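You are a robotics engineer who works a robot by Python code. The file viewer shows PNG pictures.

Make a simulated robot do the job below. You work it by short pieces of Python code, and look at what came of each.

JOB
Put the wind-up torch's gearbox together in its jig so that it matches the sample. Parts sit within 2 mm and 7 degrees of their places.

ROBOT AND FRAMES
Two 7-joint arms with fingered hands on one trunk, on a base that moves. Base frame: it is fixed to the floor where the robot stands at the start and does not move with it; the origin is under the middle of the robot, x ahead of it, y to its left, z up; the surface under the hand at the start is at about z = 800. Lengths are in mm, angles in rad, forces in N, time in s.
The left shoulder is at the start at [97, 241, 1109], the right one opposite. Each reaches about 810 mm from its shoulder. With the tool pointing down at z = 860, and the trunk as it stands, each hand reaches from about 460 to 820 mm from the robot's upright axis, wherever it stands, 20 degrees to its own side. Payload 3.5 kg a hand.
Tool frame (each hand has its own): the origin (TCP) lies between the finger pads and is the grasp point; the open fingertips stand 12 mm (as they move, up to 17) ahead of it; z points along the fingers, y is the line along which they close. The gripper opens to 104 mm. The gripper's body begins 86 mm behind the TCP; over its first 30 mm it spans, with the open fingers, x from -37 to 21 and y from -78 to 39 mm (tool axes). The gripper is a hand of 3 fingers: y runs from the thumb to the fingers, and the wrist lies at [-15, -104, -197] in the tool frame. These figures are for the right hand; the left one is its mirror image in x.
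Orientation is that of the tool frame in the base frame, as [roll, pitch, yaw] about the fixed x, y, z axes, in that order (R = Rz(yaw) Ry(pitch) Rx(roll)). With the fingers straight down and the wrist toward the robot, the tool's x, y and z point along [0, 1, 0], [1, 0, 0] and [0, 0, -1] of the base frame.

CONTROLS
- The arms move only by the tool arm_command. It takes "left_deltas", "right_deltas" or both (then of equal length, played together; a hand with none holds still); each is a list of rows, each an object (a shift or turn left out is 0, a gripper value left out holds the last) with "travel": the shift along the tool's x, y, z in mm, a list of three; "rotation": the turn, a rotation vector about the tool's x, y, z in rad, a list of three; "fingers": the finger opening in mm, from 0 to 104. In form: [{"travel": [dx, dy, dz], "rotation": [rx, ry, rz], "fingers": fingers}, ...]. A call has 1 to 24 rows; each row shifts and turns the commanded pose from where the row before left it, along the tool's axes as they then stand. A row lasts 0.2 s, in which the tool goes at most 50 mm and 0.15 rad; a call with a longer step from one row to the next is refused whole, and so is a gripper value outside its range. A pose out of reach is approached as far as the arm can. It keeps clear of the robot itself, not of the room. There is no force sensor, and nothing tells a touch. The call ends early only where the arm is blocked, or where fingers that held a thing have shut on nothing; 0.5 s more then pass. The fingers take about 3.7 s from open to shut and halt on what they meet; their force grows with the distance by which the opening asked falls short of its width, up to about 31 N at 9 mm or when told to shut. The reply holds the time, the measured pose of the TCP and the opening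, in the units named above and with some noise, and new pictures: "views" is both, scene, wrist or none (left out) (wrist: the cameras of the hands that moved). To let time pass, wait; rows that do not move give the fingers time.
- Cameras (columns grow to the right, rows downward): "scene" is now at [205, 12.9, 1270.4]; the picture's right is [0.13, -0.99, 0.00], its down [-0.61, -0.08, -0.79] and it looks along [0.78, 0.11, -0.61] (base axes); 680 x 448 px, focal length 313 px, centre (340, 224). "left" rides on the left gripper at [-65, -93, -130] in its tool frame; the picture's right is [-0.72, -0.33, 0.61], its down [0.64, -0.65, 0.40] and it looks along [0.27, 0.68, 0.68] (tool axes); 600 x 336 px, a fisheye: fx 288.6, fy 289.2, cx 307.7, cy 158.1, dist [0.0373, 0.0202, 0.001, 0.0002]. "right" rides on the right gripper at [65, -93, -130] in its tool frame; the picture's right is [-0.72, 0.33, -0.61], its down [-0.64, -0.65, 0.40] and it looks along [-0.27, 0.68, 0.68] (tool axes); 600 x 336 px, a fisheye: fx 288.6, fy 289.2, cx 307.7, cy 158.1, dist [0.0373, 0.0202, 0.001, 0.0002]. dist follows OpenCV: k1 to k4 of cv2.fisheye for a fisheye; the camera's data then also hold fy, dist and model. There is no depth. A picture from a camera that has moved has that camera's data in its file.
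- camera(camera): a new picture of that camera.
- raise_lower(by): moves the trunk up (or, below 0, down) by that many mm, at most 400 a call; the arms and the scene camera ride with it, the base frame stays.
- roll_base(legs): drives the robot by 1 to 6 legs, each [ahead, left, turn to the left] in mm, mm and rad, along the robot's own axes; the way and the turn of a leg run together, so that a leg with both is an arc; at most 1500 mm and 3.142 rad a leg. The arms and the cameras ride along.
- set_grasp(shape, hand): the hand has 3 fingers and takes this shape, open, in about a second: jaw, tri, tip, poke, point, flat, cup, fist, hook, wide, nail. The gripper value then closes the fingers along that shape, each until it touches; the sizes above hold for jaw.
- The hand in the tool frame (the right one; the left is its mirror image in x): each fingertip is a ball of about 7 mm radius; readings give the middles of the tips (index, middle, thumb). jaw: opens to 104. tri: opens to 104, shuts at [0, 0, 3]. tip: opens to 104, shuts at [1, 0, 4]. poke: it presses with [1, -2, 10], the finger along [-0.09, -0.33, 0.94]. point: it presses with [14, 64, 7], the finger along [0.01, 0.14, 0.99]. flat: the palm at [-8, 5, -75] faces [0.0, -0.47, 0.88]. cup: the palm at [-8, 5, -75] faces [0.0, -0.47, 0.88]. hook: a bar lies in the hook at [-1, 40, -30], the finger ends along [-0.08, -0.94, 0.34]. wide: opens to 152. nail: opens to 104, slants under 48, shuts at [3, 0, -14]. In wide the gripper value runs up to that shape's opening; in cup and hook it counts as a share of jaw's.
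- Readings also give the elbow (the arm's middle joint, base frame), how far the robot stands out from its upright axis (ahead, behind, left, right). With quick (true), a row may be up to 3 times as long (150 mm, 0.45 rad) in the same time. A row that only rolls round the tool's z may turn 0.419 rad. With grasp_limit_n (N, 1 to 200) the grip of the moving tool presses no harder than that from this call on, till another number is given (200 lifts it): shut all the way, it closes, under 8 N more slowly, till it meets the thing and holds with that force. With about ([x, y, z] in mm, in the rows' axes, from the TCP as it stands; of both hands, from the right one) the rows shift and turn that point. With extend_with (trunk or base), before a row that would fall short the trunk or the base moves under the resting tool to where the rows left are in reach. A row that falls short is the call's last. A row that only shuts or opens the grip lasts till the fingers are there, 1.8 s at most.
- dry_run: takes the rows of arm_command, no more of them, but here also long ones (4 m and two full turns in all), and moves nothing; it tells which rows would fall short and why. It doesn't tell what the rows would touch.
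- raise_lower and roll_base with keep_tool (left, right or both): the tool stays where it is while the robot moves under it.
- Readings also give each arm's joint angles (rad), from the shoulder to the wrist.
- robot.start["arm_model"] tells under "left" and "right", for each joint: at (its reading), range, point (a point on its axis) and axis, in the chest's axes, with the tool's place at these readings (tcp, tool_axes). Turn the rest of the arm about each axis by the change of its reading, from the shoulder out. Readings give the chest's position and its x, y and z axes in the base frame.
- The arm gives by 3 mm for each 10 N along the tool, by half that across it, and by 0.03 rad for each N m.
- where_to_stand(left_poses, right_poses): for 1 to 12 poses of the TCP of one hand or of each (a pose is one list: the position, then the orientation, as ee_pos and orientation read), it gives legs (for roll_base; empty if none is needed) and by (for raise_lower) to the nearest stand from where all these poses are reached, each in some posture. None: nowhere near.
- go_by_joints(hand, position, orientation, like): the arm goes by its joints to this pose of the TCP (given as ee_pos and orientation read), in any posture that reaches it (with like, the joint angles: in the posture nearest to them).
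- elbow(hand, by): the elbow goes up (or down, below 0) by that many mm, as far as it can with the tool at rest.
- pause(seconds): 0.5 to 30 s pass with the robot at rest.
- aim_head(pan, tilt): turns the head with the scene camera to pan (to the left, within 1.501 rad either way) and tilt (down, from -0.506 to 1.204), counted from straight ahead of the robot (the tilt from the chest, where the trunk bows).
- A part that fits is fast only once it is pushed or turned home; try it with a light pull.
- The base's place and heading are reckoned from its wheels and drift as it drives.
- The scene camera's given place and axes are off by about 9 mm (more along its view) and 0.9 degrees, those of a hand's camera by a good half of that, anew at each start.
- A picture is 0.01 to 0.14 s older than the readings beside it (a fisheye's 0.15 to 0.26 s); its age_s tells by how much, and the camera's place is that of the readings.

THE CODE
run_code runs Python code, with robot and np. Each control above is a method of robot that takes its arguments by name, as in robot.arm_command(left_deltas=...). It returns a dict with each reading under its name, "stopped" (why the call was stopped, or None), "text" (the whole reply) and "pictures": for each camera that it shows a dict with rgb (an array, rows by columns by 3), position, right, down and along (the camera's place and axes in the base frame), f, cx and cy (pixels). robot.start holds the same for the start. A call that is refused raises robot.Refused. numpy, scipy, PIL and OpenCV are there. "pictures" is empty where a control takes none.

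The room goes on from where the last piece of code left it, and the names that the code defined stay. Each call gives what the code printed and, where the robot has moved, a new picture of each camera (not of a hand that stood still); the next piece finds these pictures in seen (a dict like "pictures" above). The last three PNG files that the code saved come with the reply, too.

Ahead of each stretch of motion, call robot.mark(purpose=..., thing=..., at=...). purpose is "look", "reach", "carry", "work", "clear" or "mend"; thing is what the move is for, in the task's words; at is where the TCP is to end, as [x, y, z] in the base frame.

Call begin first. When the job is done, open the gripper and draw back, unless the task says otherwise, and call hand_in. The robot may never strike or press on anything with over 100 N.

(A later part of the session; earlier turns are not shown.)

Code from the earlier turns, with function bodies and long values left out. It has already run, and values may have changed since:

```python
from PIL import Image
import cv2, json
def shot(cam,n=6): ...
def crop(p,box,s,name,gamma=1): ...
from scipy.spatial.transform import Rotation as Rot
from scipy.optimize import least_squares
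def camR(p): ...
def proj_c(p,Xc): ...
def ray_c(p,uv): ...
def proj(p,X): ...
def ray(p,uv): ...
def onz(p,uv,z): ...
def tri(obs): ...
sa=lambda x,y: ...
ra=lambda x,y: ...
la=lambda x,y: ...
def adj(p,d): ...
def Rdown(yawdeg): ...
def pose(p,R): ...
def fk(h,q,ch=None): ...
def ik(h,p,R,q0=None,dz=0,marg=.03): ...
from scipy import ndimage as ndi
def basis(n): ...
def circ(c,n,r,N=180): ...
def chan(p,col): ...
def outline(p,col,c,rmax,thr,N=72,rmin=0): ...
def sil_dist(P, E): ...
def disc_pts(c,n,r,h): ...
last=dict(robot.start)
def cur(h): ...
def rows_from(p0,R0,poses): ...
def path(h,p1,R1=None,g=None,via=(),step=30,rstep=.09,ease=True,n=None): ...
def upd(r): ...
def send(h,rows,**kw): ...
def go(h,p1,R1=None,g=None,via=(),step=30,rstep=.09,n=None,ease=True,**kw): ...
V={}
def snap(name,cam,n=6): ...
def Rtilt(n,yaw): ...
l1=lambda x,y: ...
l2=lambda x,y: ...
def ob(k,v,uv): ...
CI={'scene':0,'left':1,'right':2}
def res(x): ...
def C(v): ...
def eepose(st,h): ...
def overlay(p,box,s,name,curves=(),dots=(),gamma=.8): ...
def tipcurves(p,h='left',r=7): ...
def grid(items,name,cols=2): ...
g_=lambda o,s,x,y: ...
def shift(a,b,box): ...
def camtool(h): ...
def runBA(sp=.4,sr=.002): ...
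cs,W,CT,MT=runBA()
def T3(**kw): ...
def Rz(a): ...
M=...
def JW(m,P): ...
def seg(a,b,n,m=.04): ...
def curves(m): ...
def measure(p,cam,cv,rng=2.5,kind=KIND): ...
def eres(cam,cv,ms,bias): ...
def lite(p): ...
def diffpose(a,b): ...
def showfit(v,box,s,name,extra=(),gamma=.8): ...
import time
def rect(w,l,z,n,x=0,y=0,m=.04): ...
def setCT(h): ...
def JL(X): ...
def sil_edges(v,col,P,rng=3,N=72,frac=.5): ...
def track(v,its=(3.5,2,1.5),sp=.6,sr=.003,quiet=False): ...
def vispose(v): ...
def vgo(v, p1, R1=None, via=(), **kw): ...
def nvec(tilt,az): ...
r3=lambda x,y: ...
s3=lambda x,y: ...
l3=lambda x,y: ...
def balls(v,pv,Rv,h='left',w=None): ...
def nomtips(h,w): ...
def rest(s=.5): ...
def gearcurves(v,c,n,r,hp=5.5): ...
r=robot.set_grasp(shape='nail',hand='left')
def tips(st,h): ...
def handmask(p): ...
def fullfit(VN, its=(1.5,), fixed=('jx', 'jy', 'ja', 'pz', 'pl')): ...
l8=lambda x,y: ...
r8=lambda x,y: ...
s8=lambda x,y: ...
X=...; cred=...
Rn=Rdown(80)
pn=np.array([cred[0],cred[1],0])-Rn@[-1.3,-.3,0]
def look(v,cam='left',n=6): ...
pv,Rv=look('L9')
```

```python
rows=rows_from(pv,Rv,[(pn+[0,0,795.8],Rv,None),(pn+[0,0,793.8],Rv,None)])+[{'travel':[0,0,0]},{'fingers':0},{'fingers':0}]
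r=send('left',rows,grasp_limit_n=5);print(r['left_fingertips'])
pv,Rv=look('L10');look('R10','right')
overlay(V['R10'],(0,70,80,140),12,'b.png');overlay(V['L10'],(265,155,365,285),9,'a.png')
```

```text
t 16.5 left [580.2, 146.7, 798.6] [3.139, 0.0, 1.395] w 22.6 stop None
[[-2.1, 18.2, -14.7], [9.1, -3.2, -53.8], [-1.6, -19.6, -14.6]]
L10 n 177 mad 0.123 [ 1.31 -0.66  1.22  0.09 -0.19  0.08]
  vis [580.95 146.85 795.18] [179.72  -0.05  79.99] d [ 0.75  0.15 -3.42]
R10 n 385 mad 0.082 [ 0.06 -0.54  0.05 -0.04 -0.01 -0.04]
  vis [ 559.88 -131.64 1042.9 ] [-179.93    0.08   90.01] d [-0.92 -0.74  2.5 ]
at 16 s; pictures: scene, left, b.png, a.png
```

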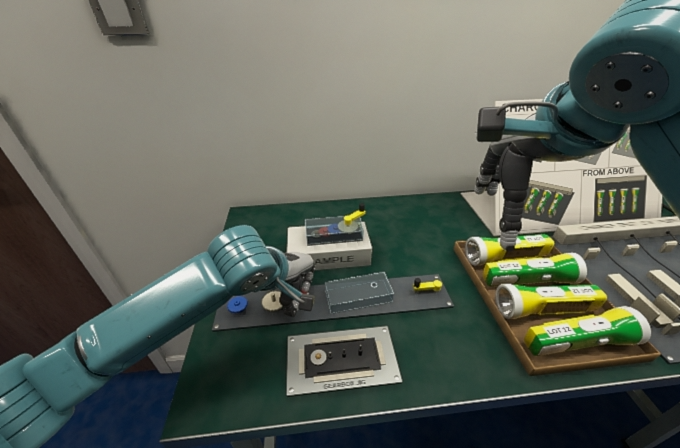

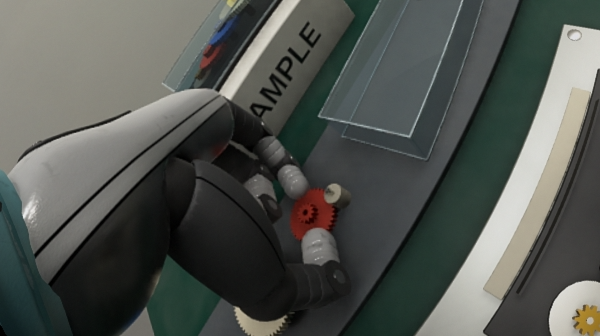

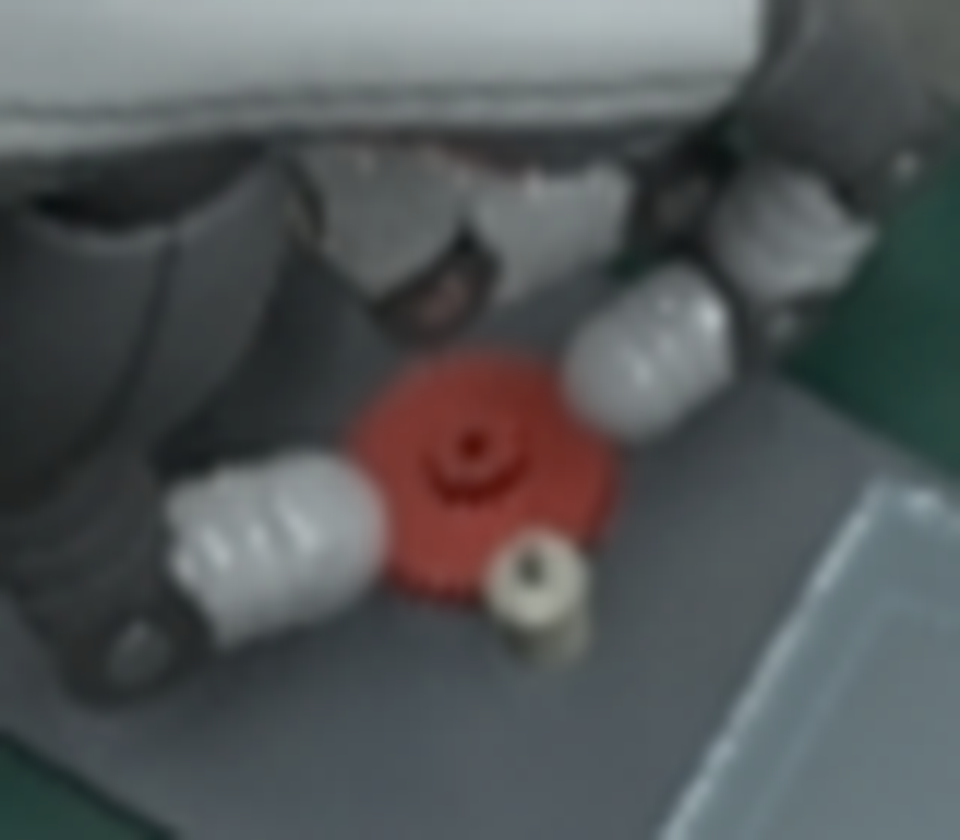

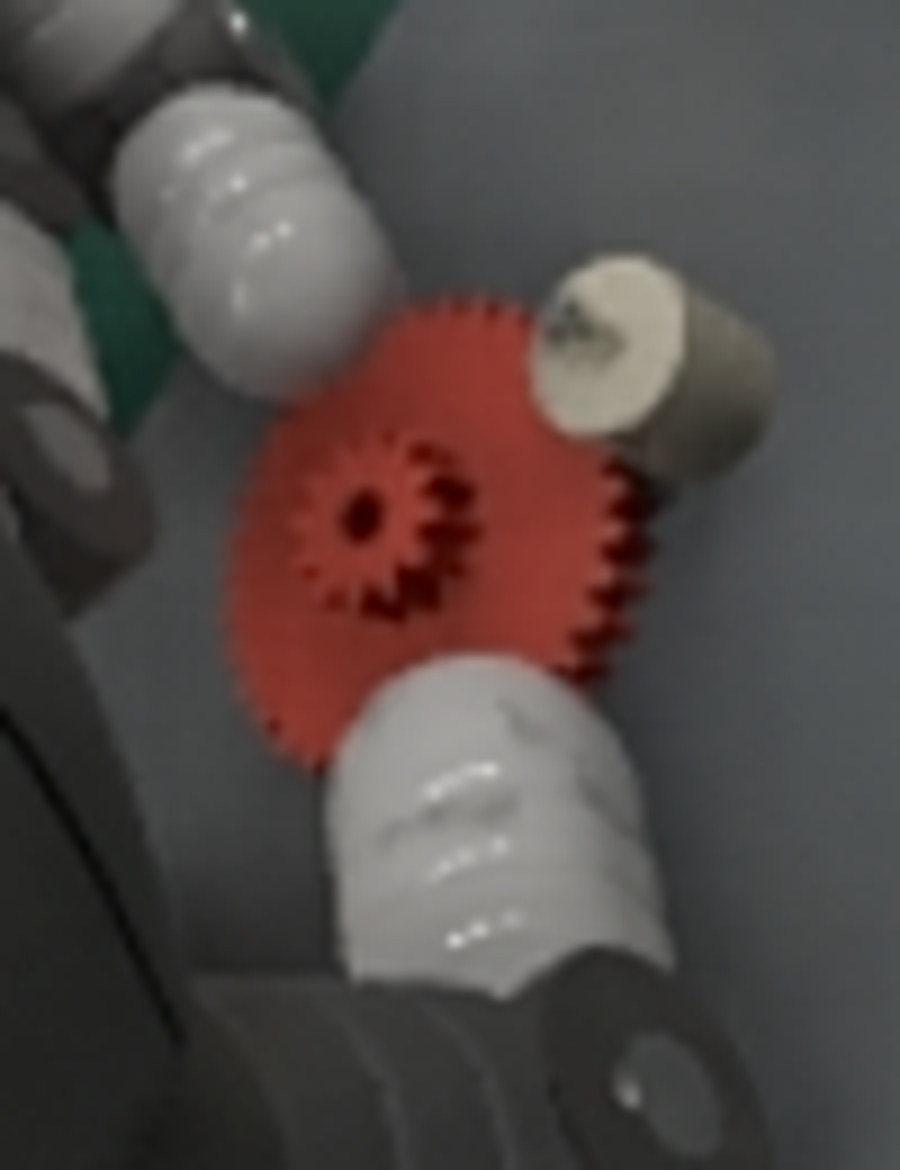

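```python
P1=JW(M,[0,M['v1'],820])
robot.mark(purpose='carry',thing='red gear',at=[float(P1[0]),float(P1[1]),808.])
r=send('left',[{'travel':[0,0,-5]},{'travel':[0,0,-8]},{'travel':[0,0,-8]},{'travel':[0,0,-8]}]);print(r['left_fingertips'])
pv,Rv=look('L11');look('R11','right')
overlay(V['R11'],(0,60,80,140),12,'b.png');overlay(V['L11'],(265,155,365,285),9,'a.png')
```

```text
t 17.7 left [578.6, 148.3, 824.7] [3.141, 0.0, 1.395] w 21.8 stop None
[[-2.1, 18.2, -14.7], [8.6, -1.5, -57.3], [-1.6, -19.6, -14.6]]
L11 n 237 mad 0.107 [ 3.79  0.73  2.08  0.17 -0.16  0.02]
  vis [579.88 146.93 819.5 ] [179.83  -0.02  79.96] d [ 1.28 -1.37 -5.2 ]
R11 n 384 mad 0.081 [ 0.25 -0.7   0.1  -0.06 -0.03 -0.04]
  vis [ 560.3  -131.68 1042.89] [-179.9     0.08   90.01] d [-0.8  -0.88  2.59]
at 18 s; pictures: scene, left, b.png, a.png
```

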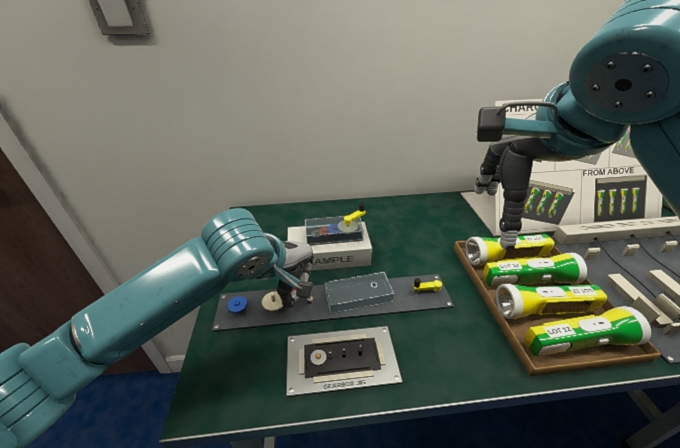

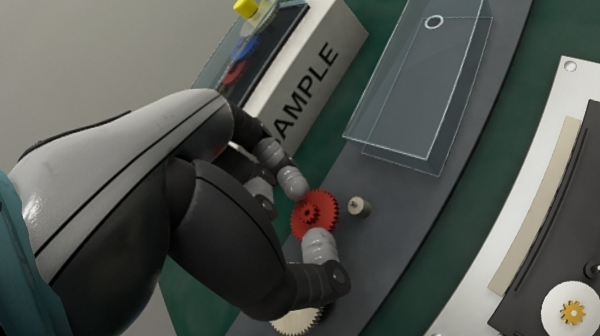

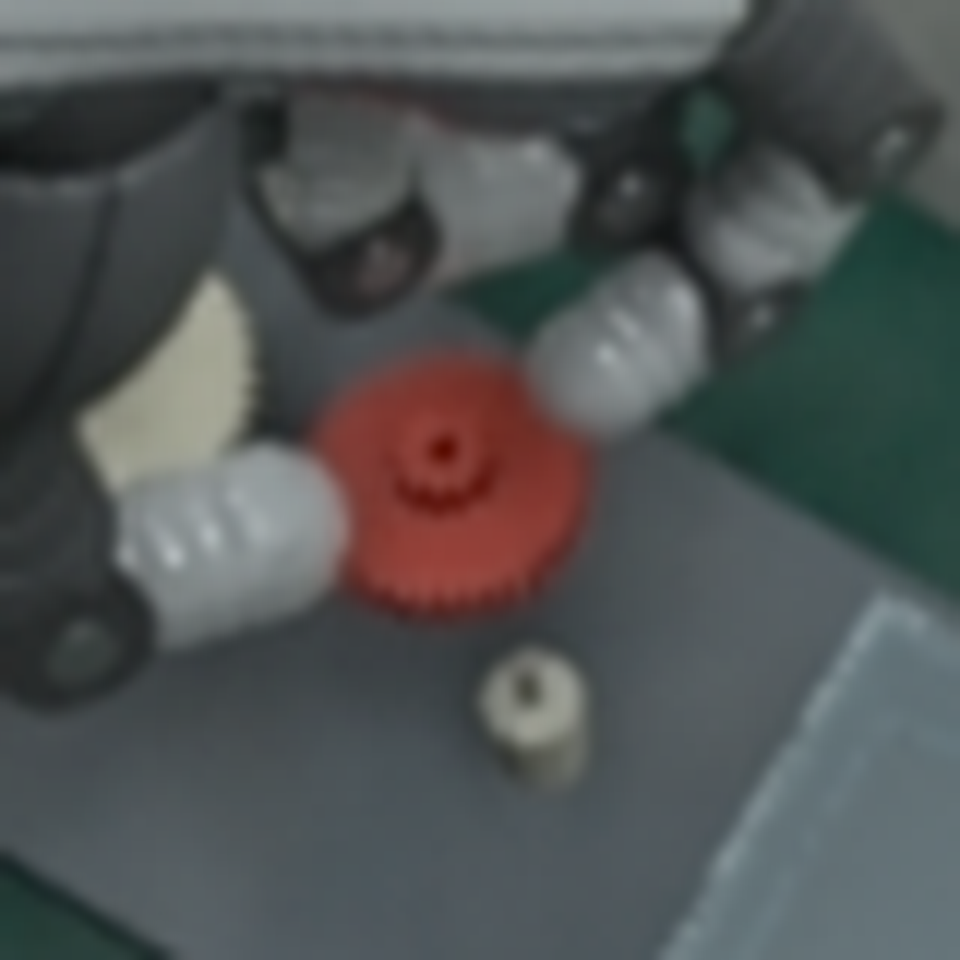

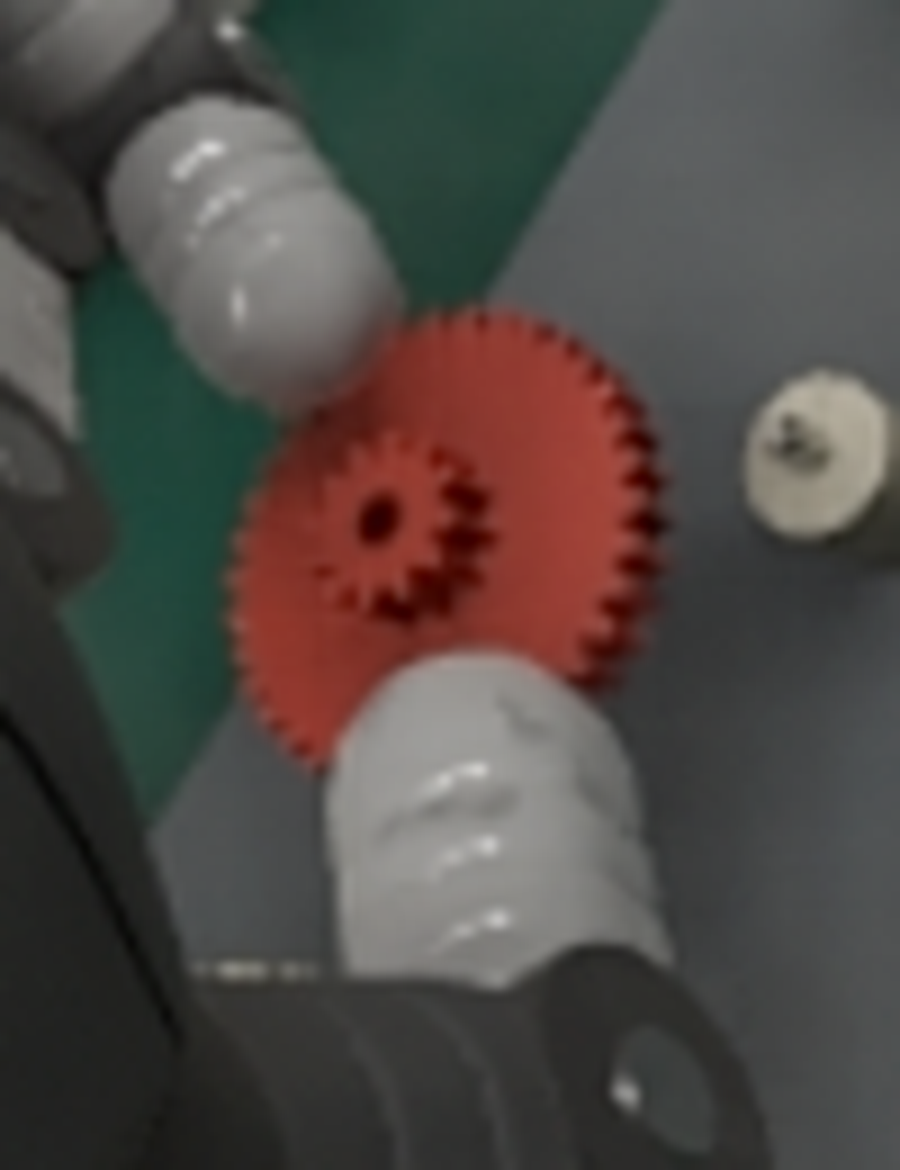

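```python
GD={'red':dict(N=36,rp=14.4,h=4.,n=12,hp=4.5,rh=1.6),'blue':dict(N=42,rp=16.8,h=4.,n=12,hp=4.5,rh=1.6),'cream':dict(N=52,rp=20.8,h=4.,n=0,hp=17.,rh=0,rs=3.2)}
def toothR(th,N,rp,ph):
    u=np.abs(((th-ph)*N/(2*np.pi)+.5)%1-.5)  # 0 at the tooth's middle
    return rp+np.clip((.24-u)*7.2,-1.,.8)
def sg(d,w): return np.clip(.5-d/w,0,1)
class GearView:
    def __init__(s,v,g,c,n,extra_mask=None,ss=2):
        s.v=v;p=V[v];s.cam=cs[v];s.ss=ss;n=np.array(n,float)
        P=np.r_[circ(c,n,g['rp']+.8),circ(c-n*g['h'],n,g['rp']+.8)];q=proj(s.cam,P);H,Wd=p['rgb'].shape[:2]
        x0,y0=np.maximum(np.floor(q.min(0)-6).astype(int),0);x1,y1=np.minimum(np.ceil(q.max(0)+7).astype(int),[Wd,H]);s.box=(x0,y0,x1,y1)
        X,Y=np.meshgrid(x0-.5+(np.arange((x1-x0)*ss)+.5)/ss,y0-.5+(np.arange((y1-y0)*ss)+.5)/ss);s.sh=X.shape
        s.D=ray(s.cam,np.c_[X.ravel(),Y.ravel()]);s.w=np.linalg.norm(c-s.cam['position'])/s.cam['f']/ss*1.5
        X,Y=np.meshgrid(np.arange(x0,x1),np.arange(y0,y1));sd=sil_dist(q,np.c_[X.ravel(),Y.ravel()]).reshape(X.shape)
        mk=handmask(p)[y0:y1,x0:x1]>0;s.ok=(sd<3)&~mk;a=p['rgbf'][y0:y1,x0:x1];s.img=a
        ring=((sd>1.5)&~mk).astype(float);s.bg=np.stack([ndi.gaussian_filter(a[...,i]*ring,1.5,truncate=12)/np.maximum(ndi.gaussian_filter(ring,1.5,truncate=12),1e-30) for i in range(3)],-1)
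        s.X=(X-X.mean())/X.std();s.Y=(Y-Y.mean())/Y.std()
    def layers(s,g,c,n,ph,ph2):
        B=np.array(basis(n));o=B@(s.cam['position']-c);D=s.D@B.T
        def at(z):
            t=(z-o[2])/D[:,2];x=o[0]+t*D[:,0];y=o[1]+t*D[:,1];return np.hypot(x,y),np.arctan2(y,x)
        def cov(z,N,rp,p):
            r,th=at(z);return sg(r-(toothR(th,N,rp,p) if N else g['rs']),s.w*1.5)
        top=cov(0,g['N'],g['rp'],ph);al=np.max([top]+[cov(-z,g['N'],g['rp'],ph) for z in np.linspace(0,g['h'],8)[1:]],0)
        pt=cov(g['hp'],g['n'],g['n']*.4,ph2);pa=np.max([pt]+[cov(z,g['n'],g['n']*.4,ph2) for z in np.linspace(0,g['hp'],9)[:-1]],0)
        ho=sg(at(g['hp'])[0]-g['rh'],s.w) if g['rh'] else 0*pt
        L=np.array([top*(1-pa),(al-top)*(1-pa),pa-pt,pt*(1-ho),ho,(1-al)*(1-pa)]).reshape(6,s.sh[0]//s.ss,s.ss,s.sh[1]//s.ss,s.ss).mean((2,4));return L
    def res(s,g,c,n,ph,ph2,show=False):
        L=s.layers(g,c,n,ph,ph2);out=[];ims=[];b0={'left':.55,'right':.8,'scene':.5}[V[s.v]['cam']]
        for wv,bl,wt in(([.3,.59,.11],b0,1),([.5,-.42,-.08],1.1,.7),([-.17,-.33,.5],1.1,.7)):
            Lb=ndi.gaussian_filter(L,(0,bl,bl));y=s.img@wv;bg=s.bg@wv;X,Y=s.X,s.Y
            A=np.array([Lb[0],Lb[0]*X,Lb[0]*Y,Lb[0]*X*X,Lb[0]*Y*Y,Lb[0]*X*Y,Lb[1],Lb[1]*X,Lb[1]*Y,Lb[2],Lb[3],Lb[4]]);t=y-Lb[5]*bg
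            Ao=A[:,s.ok];k=np.linalg.solve(Ao@Ao.T+1e-3*np.eye(len(A)),Ao@t[s.ok]);m=np.tensordot(k,A,1);out.append(wt*(m-t)[s.ok]);ims.append(np.c_[y,(m+Lb[5]*bg)*s.ok])
        return ims[0] if show else np.concatenate(out)
def fitgear(nm,vs,c,n,free=(),ph=None,show='g.png',sn=.2):
    # c: middle of the big wheel's upper face
    g=dict(GD[nm]);n=np.array(n,float);n/=np.linalg.norm(n);c=np.array(c,float);gv=[GearView(v,g,c,n) for v in vs];n0=n[:2]/n[2]
    def unp(x):
        n=np.array([x[3],x[4],1]);return {**g,**dict(zip(free,x[7:]))},x[:3]+c,n/np.linalg.norm(n),x[5],x[6]
    def f(x): return np.concatenate([w.res(*unp(x))/4 for w in gv]+[(x[3:5]-n0)/sn])
    def cost(x): return np.log1p(f(x)**2).sum()
    x=np.r_[0,0,0,n0,(0,0) if ph is None else ph,[g[k] for k in free]];st=np.r_[[.04]*3,.003,.003,.003,.008,[.04]*len(free)]
    def jac(x): return np.array([(f(x+d)-f(x-d))/(2*d.max()) for d in np.diag(st)]).T
    for it in range(2):
        if ph is None:
            for i,N in((5,g['N']),(6,g['n'])):
                if N:
                    cand=np.arange(8)/8*2*np.pi/N;x[i]=cand[np.argmin([cost(np.r_[x[:i],a,x[i+1:]]) for a in cand])]
        s=least_squares(f,x,jac=jac,x_scale=st,loss='soft_l1',max_nfev=10);x=s.x
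        gv=[GearView(v,*unp(x)[:3]) for v in vs]
    g2,c2,n2,a,b=unp(x);print(nm,vs,'c',c2,'tilt',np.degrees(n2[:2]),'ph',np.degrees([a,b]),{k:round(g2[k],2) for k in free},'rms %.2f'%(4*np.std(s.fun)))
    if show:
        ims=[w.res(*unp(x),show=True) for w in gv];ims=[cv2.resize(i,(1000,int(1000*i.shape[0]/i.shape[1])),interpolation=cv2.INTER_CUBIC) for i in ims]
        I=np.concatenate(ims);Image.fromarray(np.clip(I*255/I.max(),0,255).astype(np.uint8)).save(show)
    return dict(c=c2,n=n2,ph=(a,b),g=g2,cost=s.cost)
def occ_from(v,lv,h='left'):
    # mask the other hand's fingers in view v
    pv,Rv=vispose(lv);st=V[lv]['state'];T=tips(st,h);nail=st[h+'_shape']=='nail';V[v]['occ']=[]
    for t,d,r in zip(T,([0,22,-6],[0,10,15],[0,-24,-5]) if nail else ([0,14,-28],[0,14,-28],[0,-16,-34]),(8.3,8.3,9.3)):
        V[v]['occ'].append(np.concatenate([proj(cs[v],circ(X,X-cs[v]['position'],rr,24)) for X,rr in((pv+Rv@t,r),(pv+Rv@(t+d),r+1))])+.5)
t0=time.time()
F=fitgear('red',['L8','L9','R8'],cred+[0,0,1],[0,0,1],free=('rp','h','hp','rh'),show='a.png');print(time.time()-t0)
```

```text
red ['L8', 'L9', 'R8'] c [579.26 145.3  806.11] tilt [-1.78 -1.77] ph [ 7.34 21.1 ] {'rp': np.float64(14.05), 'h': np.float64(4.1), 'hp': np.float64(4.89), 'rh': np.float64(1.63)} rms 7.21
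12.226938486099243
at 18 s; pictures: a.png
```

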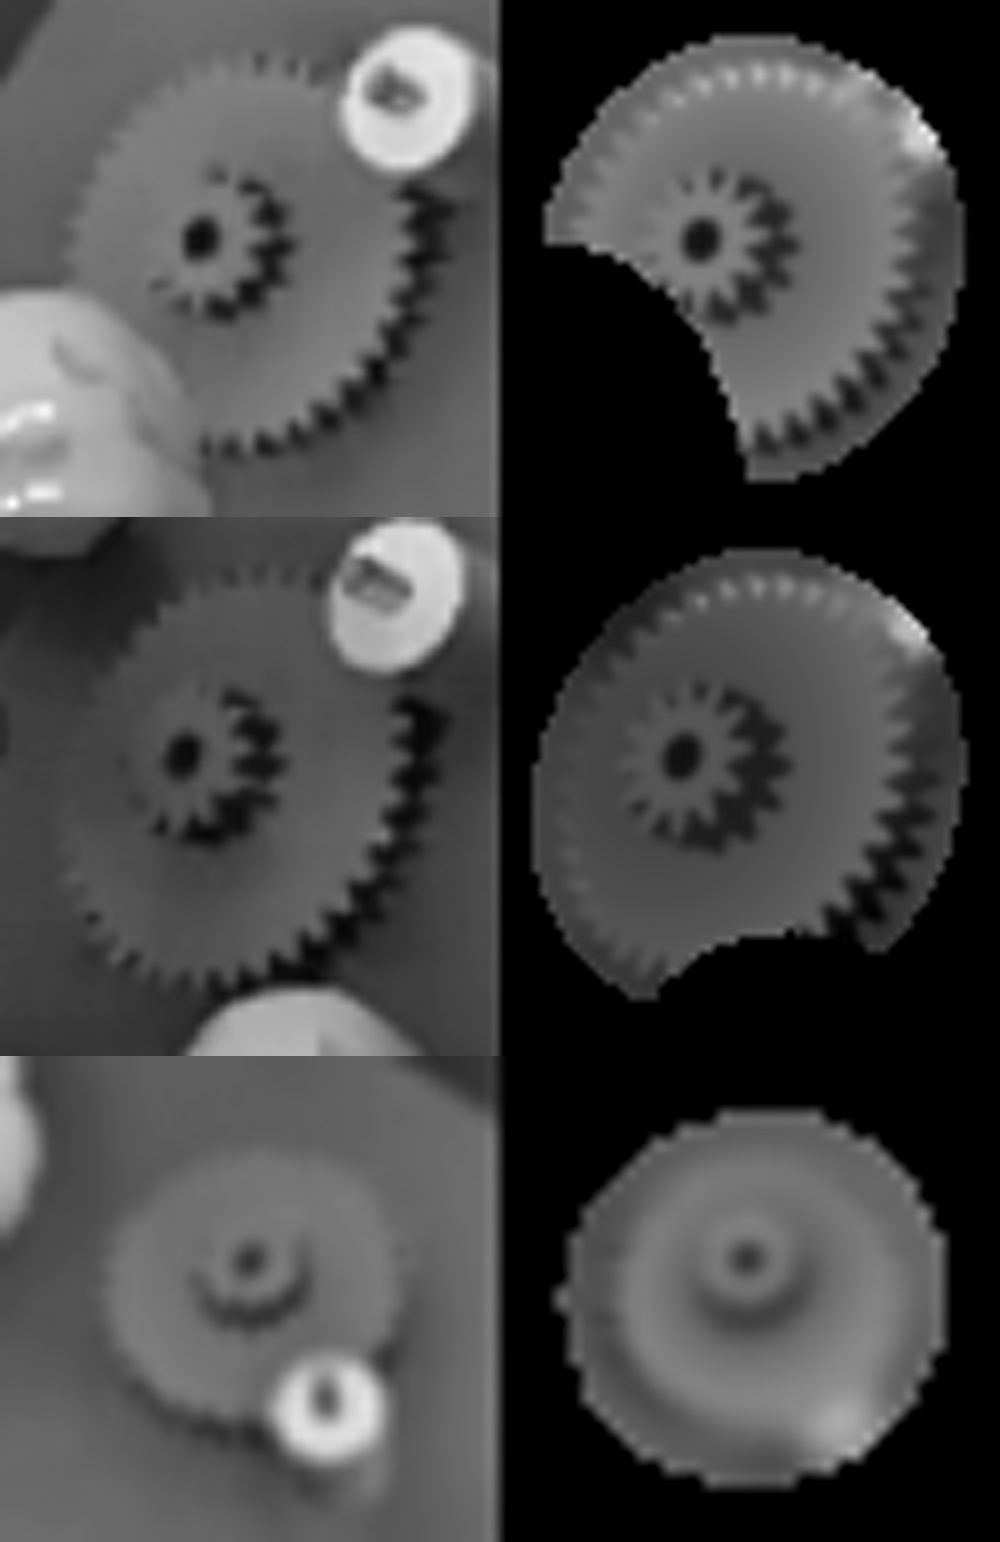

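```python
ST=np.array([574.2,126.3,812.3])
for v in('L8','L9','R8','L10','R10','L3','L4'): V[v]['occ']=[proj(cs[v],np.r_[circ(ST,[0,0,1],7.2,24),circ(ST-[0,0,10],[0,0,1],7,24)])+.5]
for N in(34,35,36):
    GD['red'].update(N=N,rp=14.1);F=fitgear('red',['L8','L9'],[579.3,145.3,806],[0,0,1],free=('rp',),show=None,sn=1e-4);print(N,F['cost'])
```

```text
red ['L8', 'L9'] c [579.02 145.08 806.43] tilt [-0. -0.] ph [ 6.73 20.08] {'rp': np.float64(14.42)} rms 3.25
34 1965.083051939826
red ['L8', 'L9'] c [578.96 144.99 806.54] tilt [ 0. -0.] ph [ 1.62 19.88] {'rp': np.float64(14.42)} rms 3.06
35 1857.6569568485334
red ['L8', 'L9'] c [579.05 145.06 806.49] tilt [ 0. -0.] ph [ 7.24 19.67] {'rp': np.float64(14.5)} rms 2.75
36 1610.8355932393183
at 18 s; pictures: none, as the robot has not moved
```

```python
GD['red'].update(N=36,rp=14.45)
F=fitgear('red',['L8','L9','R8'],[579.2,145.2,806.2],[0,0,1],free=('rp','h','hp','rh'),show=None,sn=1e-4,ph=F['ph']);GD['red']=F['g']
fitgear('red',['L9','R8'],F['c'],[0,0,1],show=None,ph=F['ph']);fitgear('red',['L9'],F['c'],[0,0,1],show=None,ph=F['ph'])
occ_from('R11','L11')
X,e=tri([(cs['L11'],g_((265,155),9,378,520)),(cs['R11'],g_((0,60),12,443,448))]);print(X,e)
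F=fitgear('red',['L11','R11'],X-[0,0,4.6],[0,0,1],show='a.png');F1=fitgear('red',['L11'],F['c'],F['n'],ph=F['ph'],show=None)
pv,Rv=vispose('L11');gt=Rv.T@(F['c']-pv);gn=Rv.T@F['n'];print(gt,gn)
```

```text
red ['L8', 'L9', 'R8'] c [579.23 145.14 806.21] tilt [ 0. -0.] ph [ 7.22 19.86] {'rp': np.float64(14.52), 'h': np.float64(4.09), 'hp': np.float64(4.58), 'rh': np.float64(1.66)} rms 2.62
red ['L9', 'R8'] c [579.24 145.16 806.22] tilt [ 0.04 -0.28] ph [ 7.19 19.6 ] {} rms 2.56
red ['L9'] c [579.2  145.15 806.28] tilt [ 0.03 -0.24] ph [ 7.2 19.6] {} rms 2.76
[579.44 144.65 833.25] [array([ 0.3, -0. ]), array([-0. , -0.1])]
red ['L11', 'R11'] c [579.8  145.13 828.37] tilt [-0.6  -3.24] ph [ 4.19 15.99] {} rms 2.72
red ['L11'] c [580.22 145.33 827.86] tilt [-0.75 -3.32] ph [ 4.16 15.99] {} rms 2.86
[-1.78  0.26 -8.87] [-0.06  0.   -1.  ]
at 18 s; pictures: a.png
```

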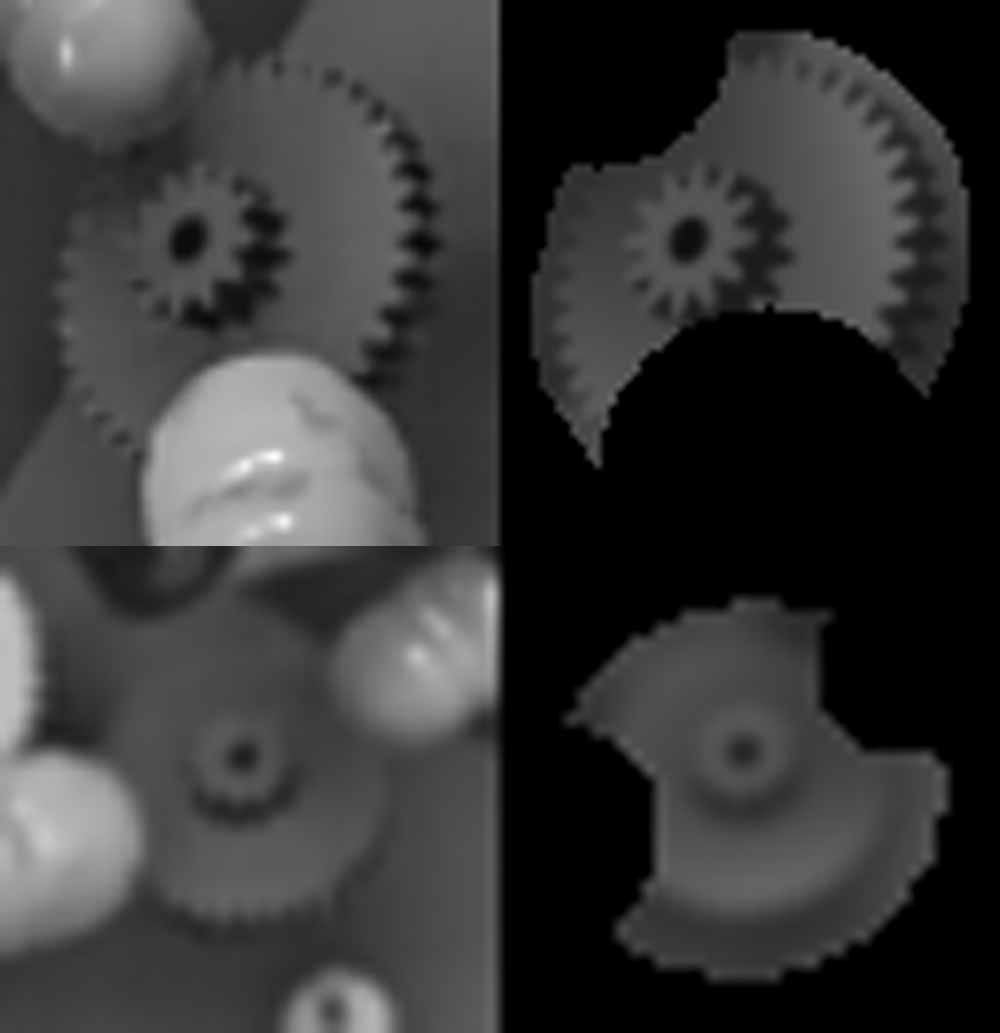

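```python
def rectify(v,c,z,half=10,res=.05,ang=None):
    ang=M['ja'] if ang is None else ang;t=np.arange(-half,half,res)+res/2;A,B=np.meshgrid(t,t)
    P=np.c_[-B.ravel(),-A.ravel(),0*A.ravel()]@Rz(ang).T+[c[0],c[1],z];q=proj(cs[v],P).astype(np.float32)
    return cv2.remap(V[v]['rgb'],q[:,0].reshape(A.shape),q[:,1].reshape(A.shape),cv2.INTER_CUBIC)
def phase(v,c,r,N,col):
    t=np.linspace(0,2*np.pi,360,endpoint=False);q=proj(cs[v],circ(c,[0,0,1],r,360));w=ndi.map_coordinates(chan(V[v],col),q.T[::-1],order=3)
    z=((w-w.mean())*np.exp(1j*N*t)).mean();return round(abs(z),1),round(np.degrees(np.angle(z))/N,1)
mc=JW(M,[M['mu'],M['mv'],815.7]);ims=[]
for v in('L2','L4','L8','L11'):
    print(v,[(N,phase(v,mc,4.1,N,'yel')) for N in(9,10,11,12)])
    im=rectify(v,mc,815.7,7,.025).copy();cv2.line(im,(0,280),(560,280),(0,255,255));cv2.line(im,(280,0),(280,560),(0,255,255));cv2.circle(im,(280,280),192,(0,255,255));ims.append(im)
Image.fromarray(np.concatenate([np.concatenate(ims[:2],1),np.concatenate(ims[2:],1)])).save('a.png')
PV={1:17.85,2:-3.9,3:-29.65};PZ={1:(811.5,820.5),2:(816,825),3:(820.5,832)}
def pincurves(v,ids=(1,2,3)):
    o=[]
    for i in ids:
        a=JW(M,[0,PV[i],PZ[i][0]]);b=JW(M,[0,PV[i],PZ[i][1]-1.25]);d=np.cross(a-cs[v]['position'],[0,0,1]);d/=np.linalg.norm(d)
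        o+=[proj(cs[v],P) for P in(circ(a,[0,0,1],3.5),circ(JW(M,[0,PV[i],M['bz']]),[0,0,1],3.5),circ(b,b-cs[v]['position'],1.25),np.array([a,b])+d*1.25,np.array([a,b])-d*1.25)]
    return o
overlay(V['L4'],(540,120,595,240),10,'b.png',pincurves('L4'),gamma=.55)
overlay(V['L8'],(555,210,600,305),12,'c.png',pincurves('L8'),gamma=.55)
```

```text
L2 [(9, (np.float64(0.2), np.float64(13.1))), (10, (np.float64(1.2), np.float64(0.5))), (11, (np.float64(0.2), np.float64(-2.3))), (12, (np.float64(0.2), np.float64(8.0)))]
L4 [(9, (np.float64(0.9), np.float64(10.2))), (10, (np.float64(4.8), np.float64(0.5))), (11, (np.float64(0.2), np.float64(-4.4))), (12, (np.float64(0.6), np.float64(8.5)))]
L8 [(9, (np.float64(1.2), np.float64(-19.0))), (10, (np.float64(11.3), np.float64(0.8))), (11, (np.float64(1.7), np.float64(0.9))), (12, (np.float64(0.6), np.float64(3.7)))]
L11 [(9, (np.float64(0.8), np.float64(17.1))), (10, (np.float64(14.1), np.float64(0.7))), (11, (np.float64(1.0), np.float64(3.5))), (12, (np.float64(1.0), np.float64(4.3)))]
at 18 s; pictures: a.png, b.png, c.png
```

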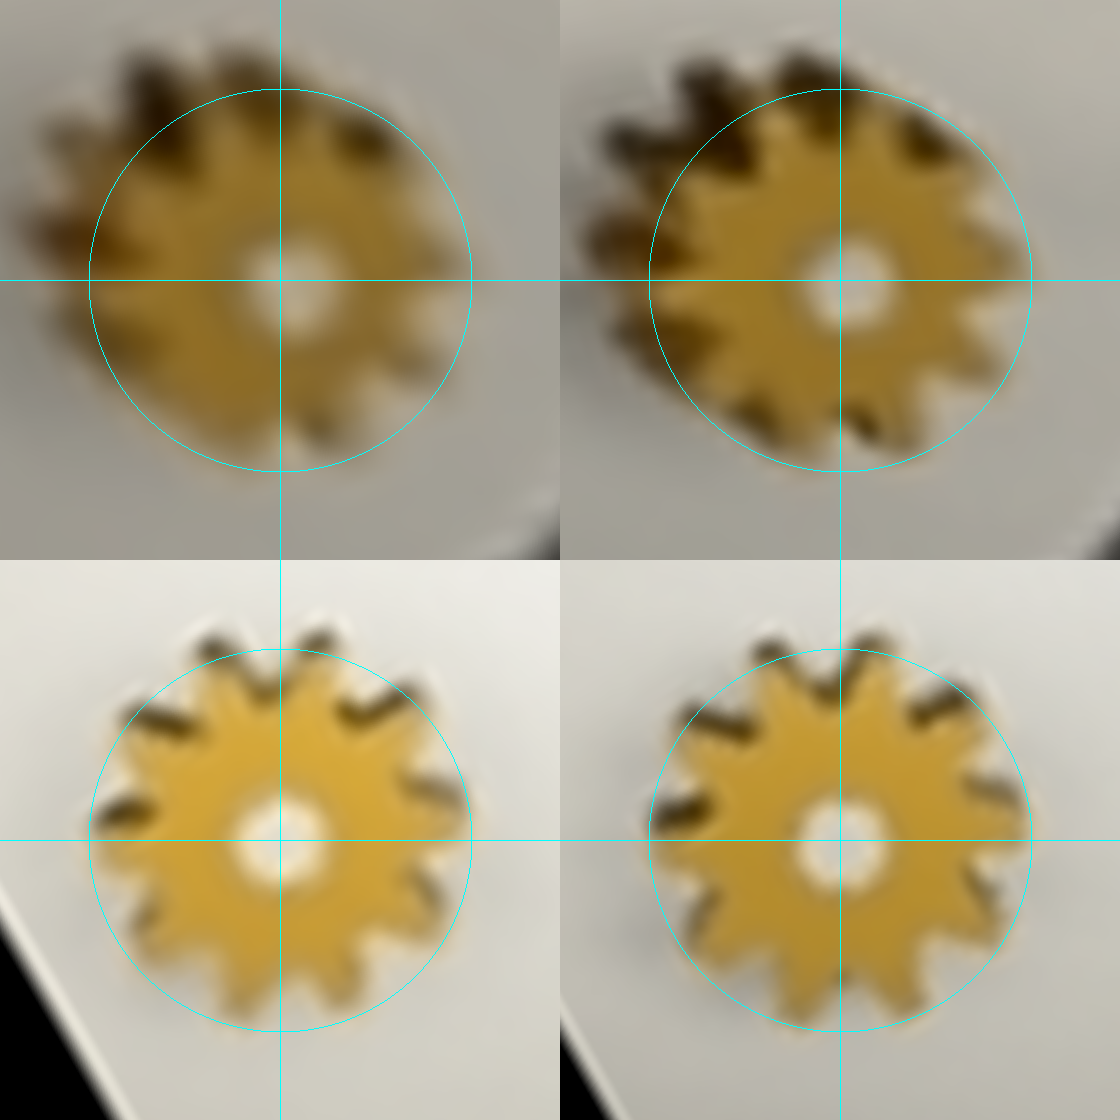

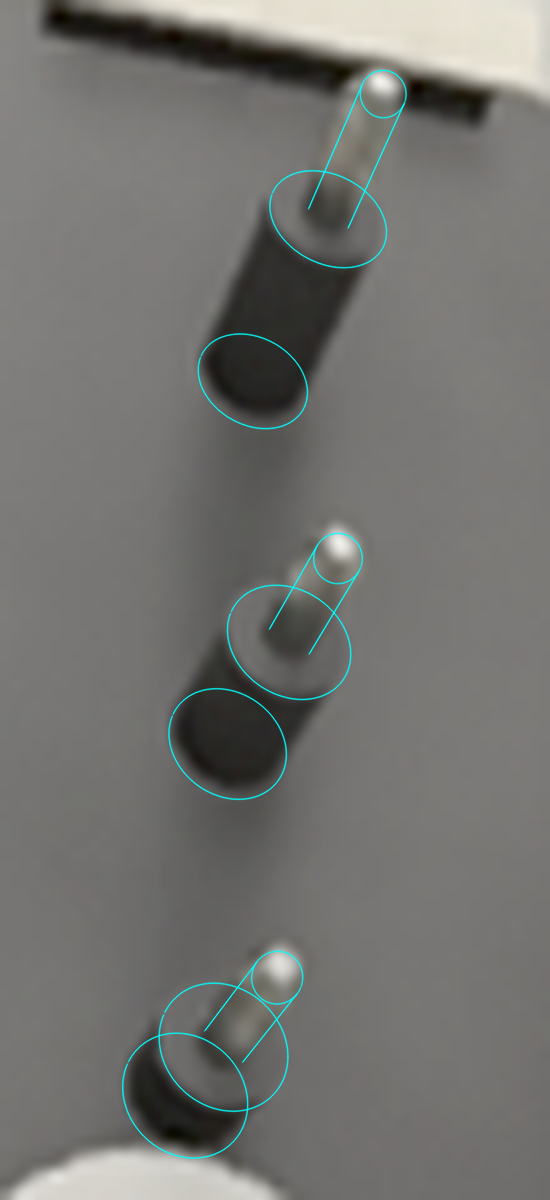

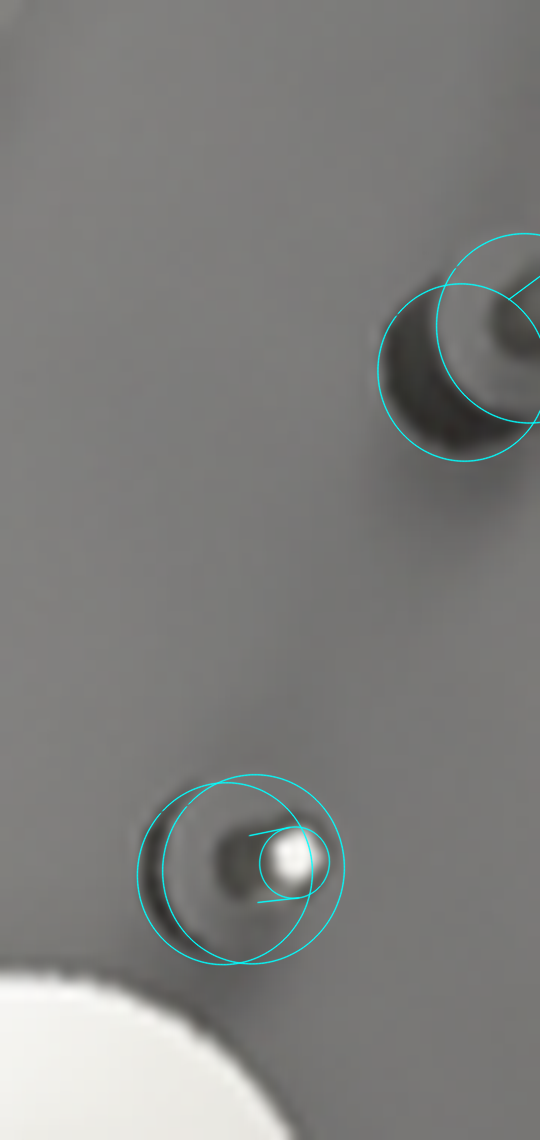

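```python
PV={1:17.75,2:-3.95,3:-29.65};PU=.07;PZ={1:(811.5,820.8),2:(816,825.4),3:(820.5,832)}
def PIN(i,z): return JW(M,[PU,PV[i],z])
def upright(R,nt):
    n=R@nt;ax=np.cross(n,[0,0,1]);s=np.linalg.norm(ax)
    return Rot.from_rotvec(ax/max(s,1e-9)*np.arcsin(s)).as_matrix()@R
Rp=upright(Rdown(85),gn);pt=PIN(1,827+4.1)-Rp@gt;print(pt)
vgo('L11',pt,Rp,via=[pv+[-15,-5,22],pt+[8,5,28]],step=14)
def held_occ(v,r=16.5,h=4.1):
    V[v]['occ']=[proj(CT[V[v]['cam']],np.r_[circ(gt,gn,r,24),circ(gt-gn*h,gn,r,24)])]
def look2(v,cam='left',r=16.5):
    snap(v,cam);held_occ(v,r);track(v,sp=2,its=(6,4,3,2,1.5));V[v]['occ']=[]
    pv,Rv=vispose(v);print('  vis',pv,np.degrees(Rot.from_matrix(Rv).as_euler('xyz')),'d',pv-last[cam+'_ee_pos']);return pv,Rv
pv,Rv=look2('L12');look('R12','right');look('S12','scene')
print(JL(pv+Rv@gt))
showfit('L12',(230,60,530,336),4,'a.png',[circ(pv+Rv@gt,Rv@gn,15.2)])
overlay(V['R12'],(0,170,80,250),12,'b.png');overlay(V['S12'],(280,320,400,400),10,'c.png')
```

```text
[468.59  72.5  822.14]
t 20.3 left [469.1, 72.7, 828.0] [3.137, 0.05, 1.482] w 21.8 stop None
L12 n 283 mad 0.150 [ 1.31 -1.11 -1.73  0.26  0.01  0.03]
  vis [469.01  72.96 827.15] [179.66   2.94  84.91] d [-0.09  0.26 -0.85]
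R12 n 375 mad 0.074 [ 0.14 -0.2   0.12 -0.03 -0.01  0.  ]
  vis [ 560.09 -131.8  1042.53] [-179.92    0.05   89.99] d [-1.11 -1.    2.33]
S12 n 377 mad 0.118 [-0.04 -0.12  0.13 -0.01  0.02  0.  ]
[  0.54  18.05 836.1 ]
at 20 s; pictures: scene, left, a.png, b.png, c.png
```

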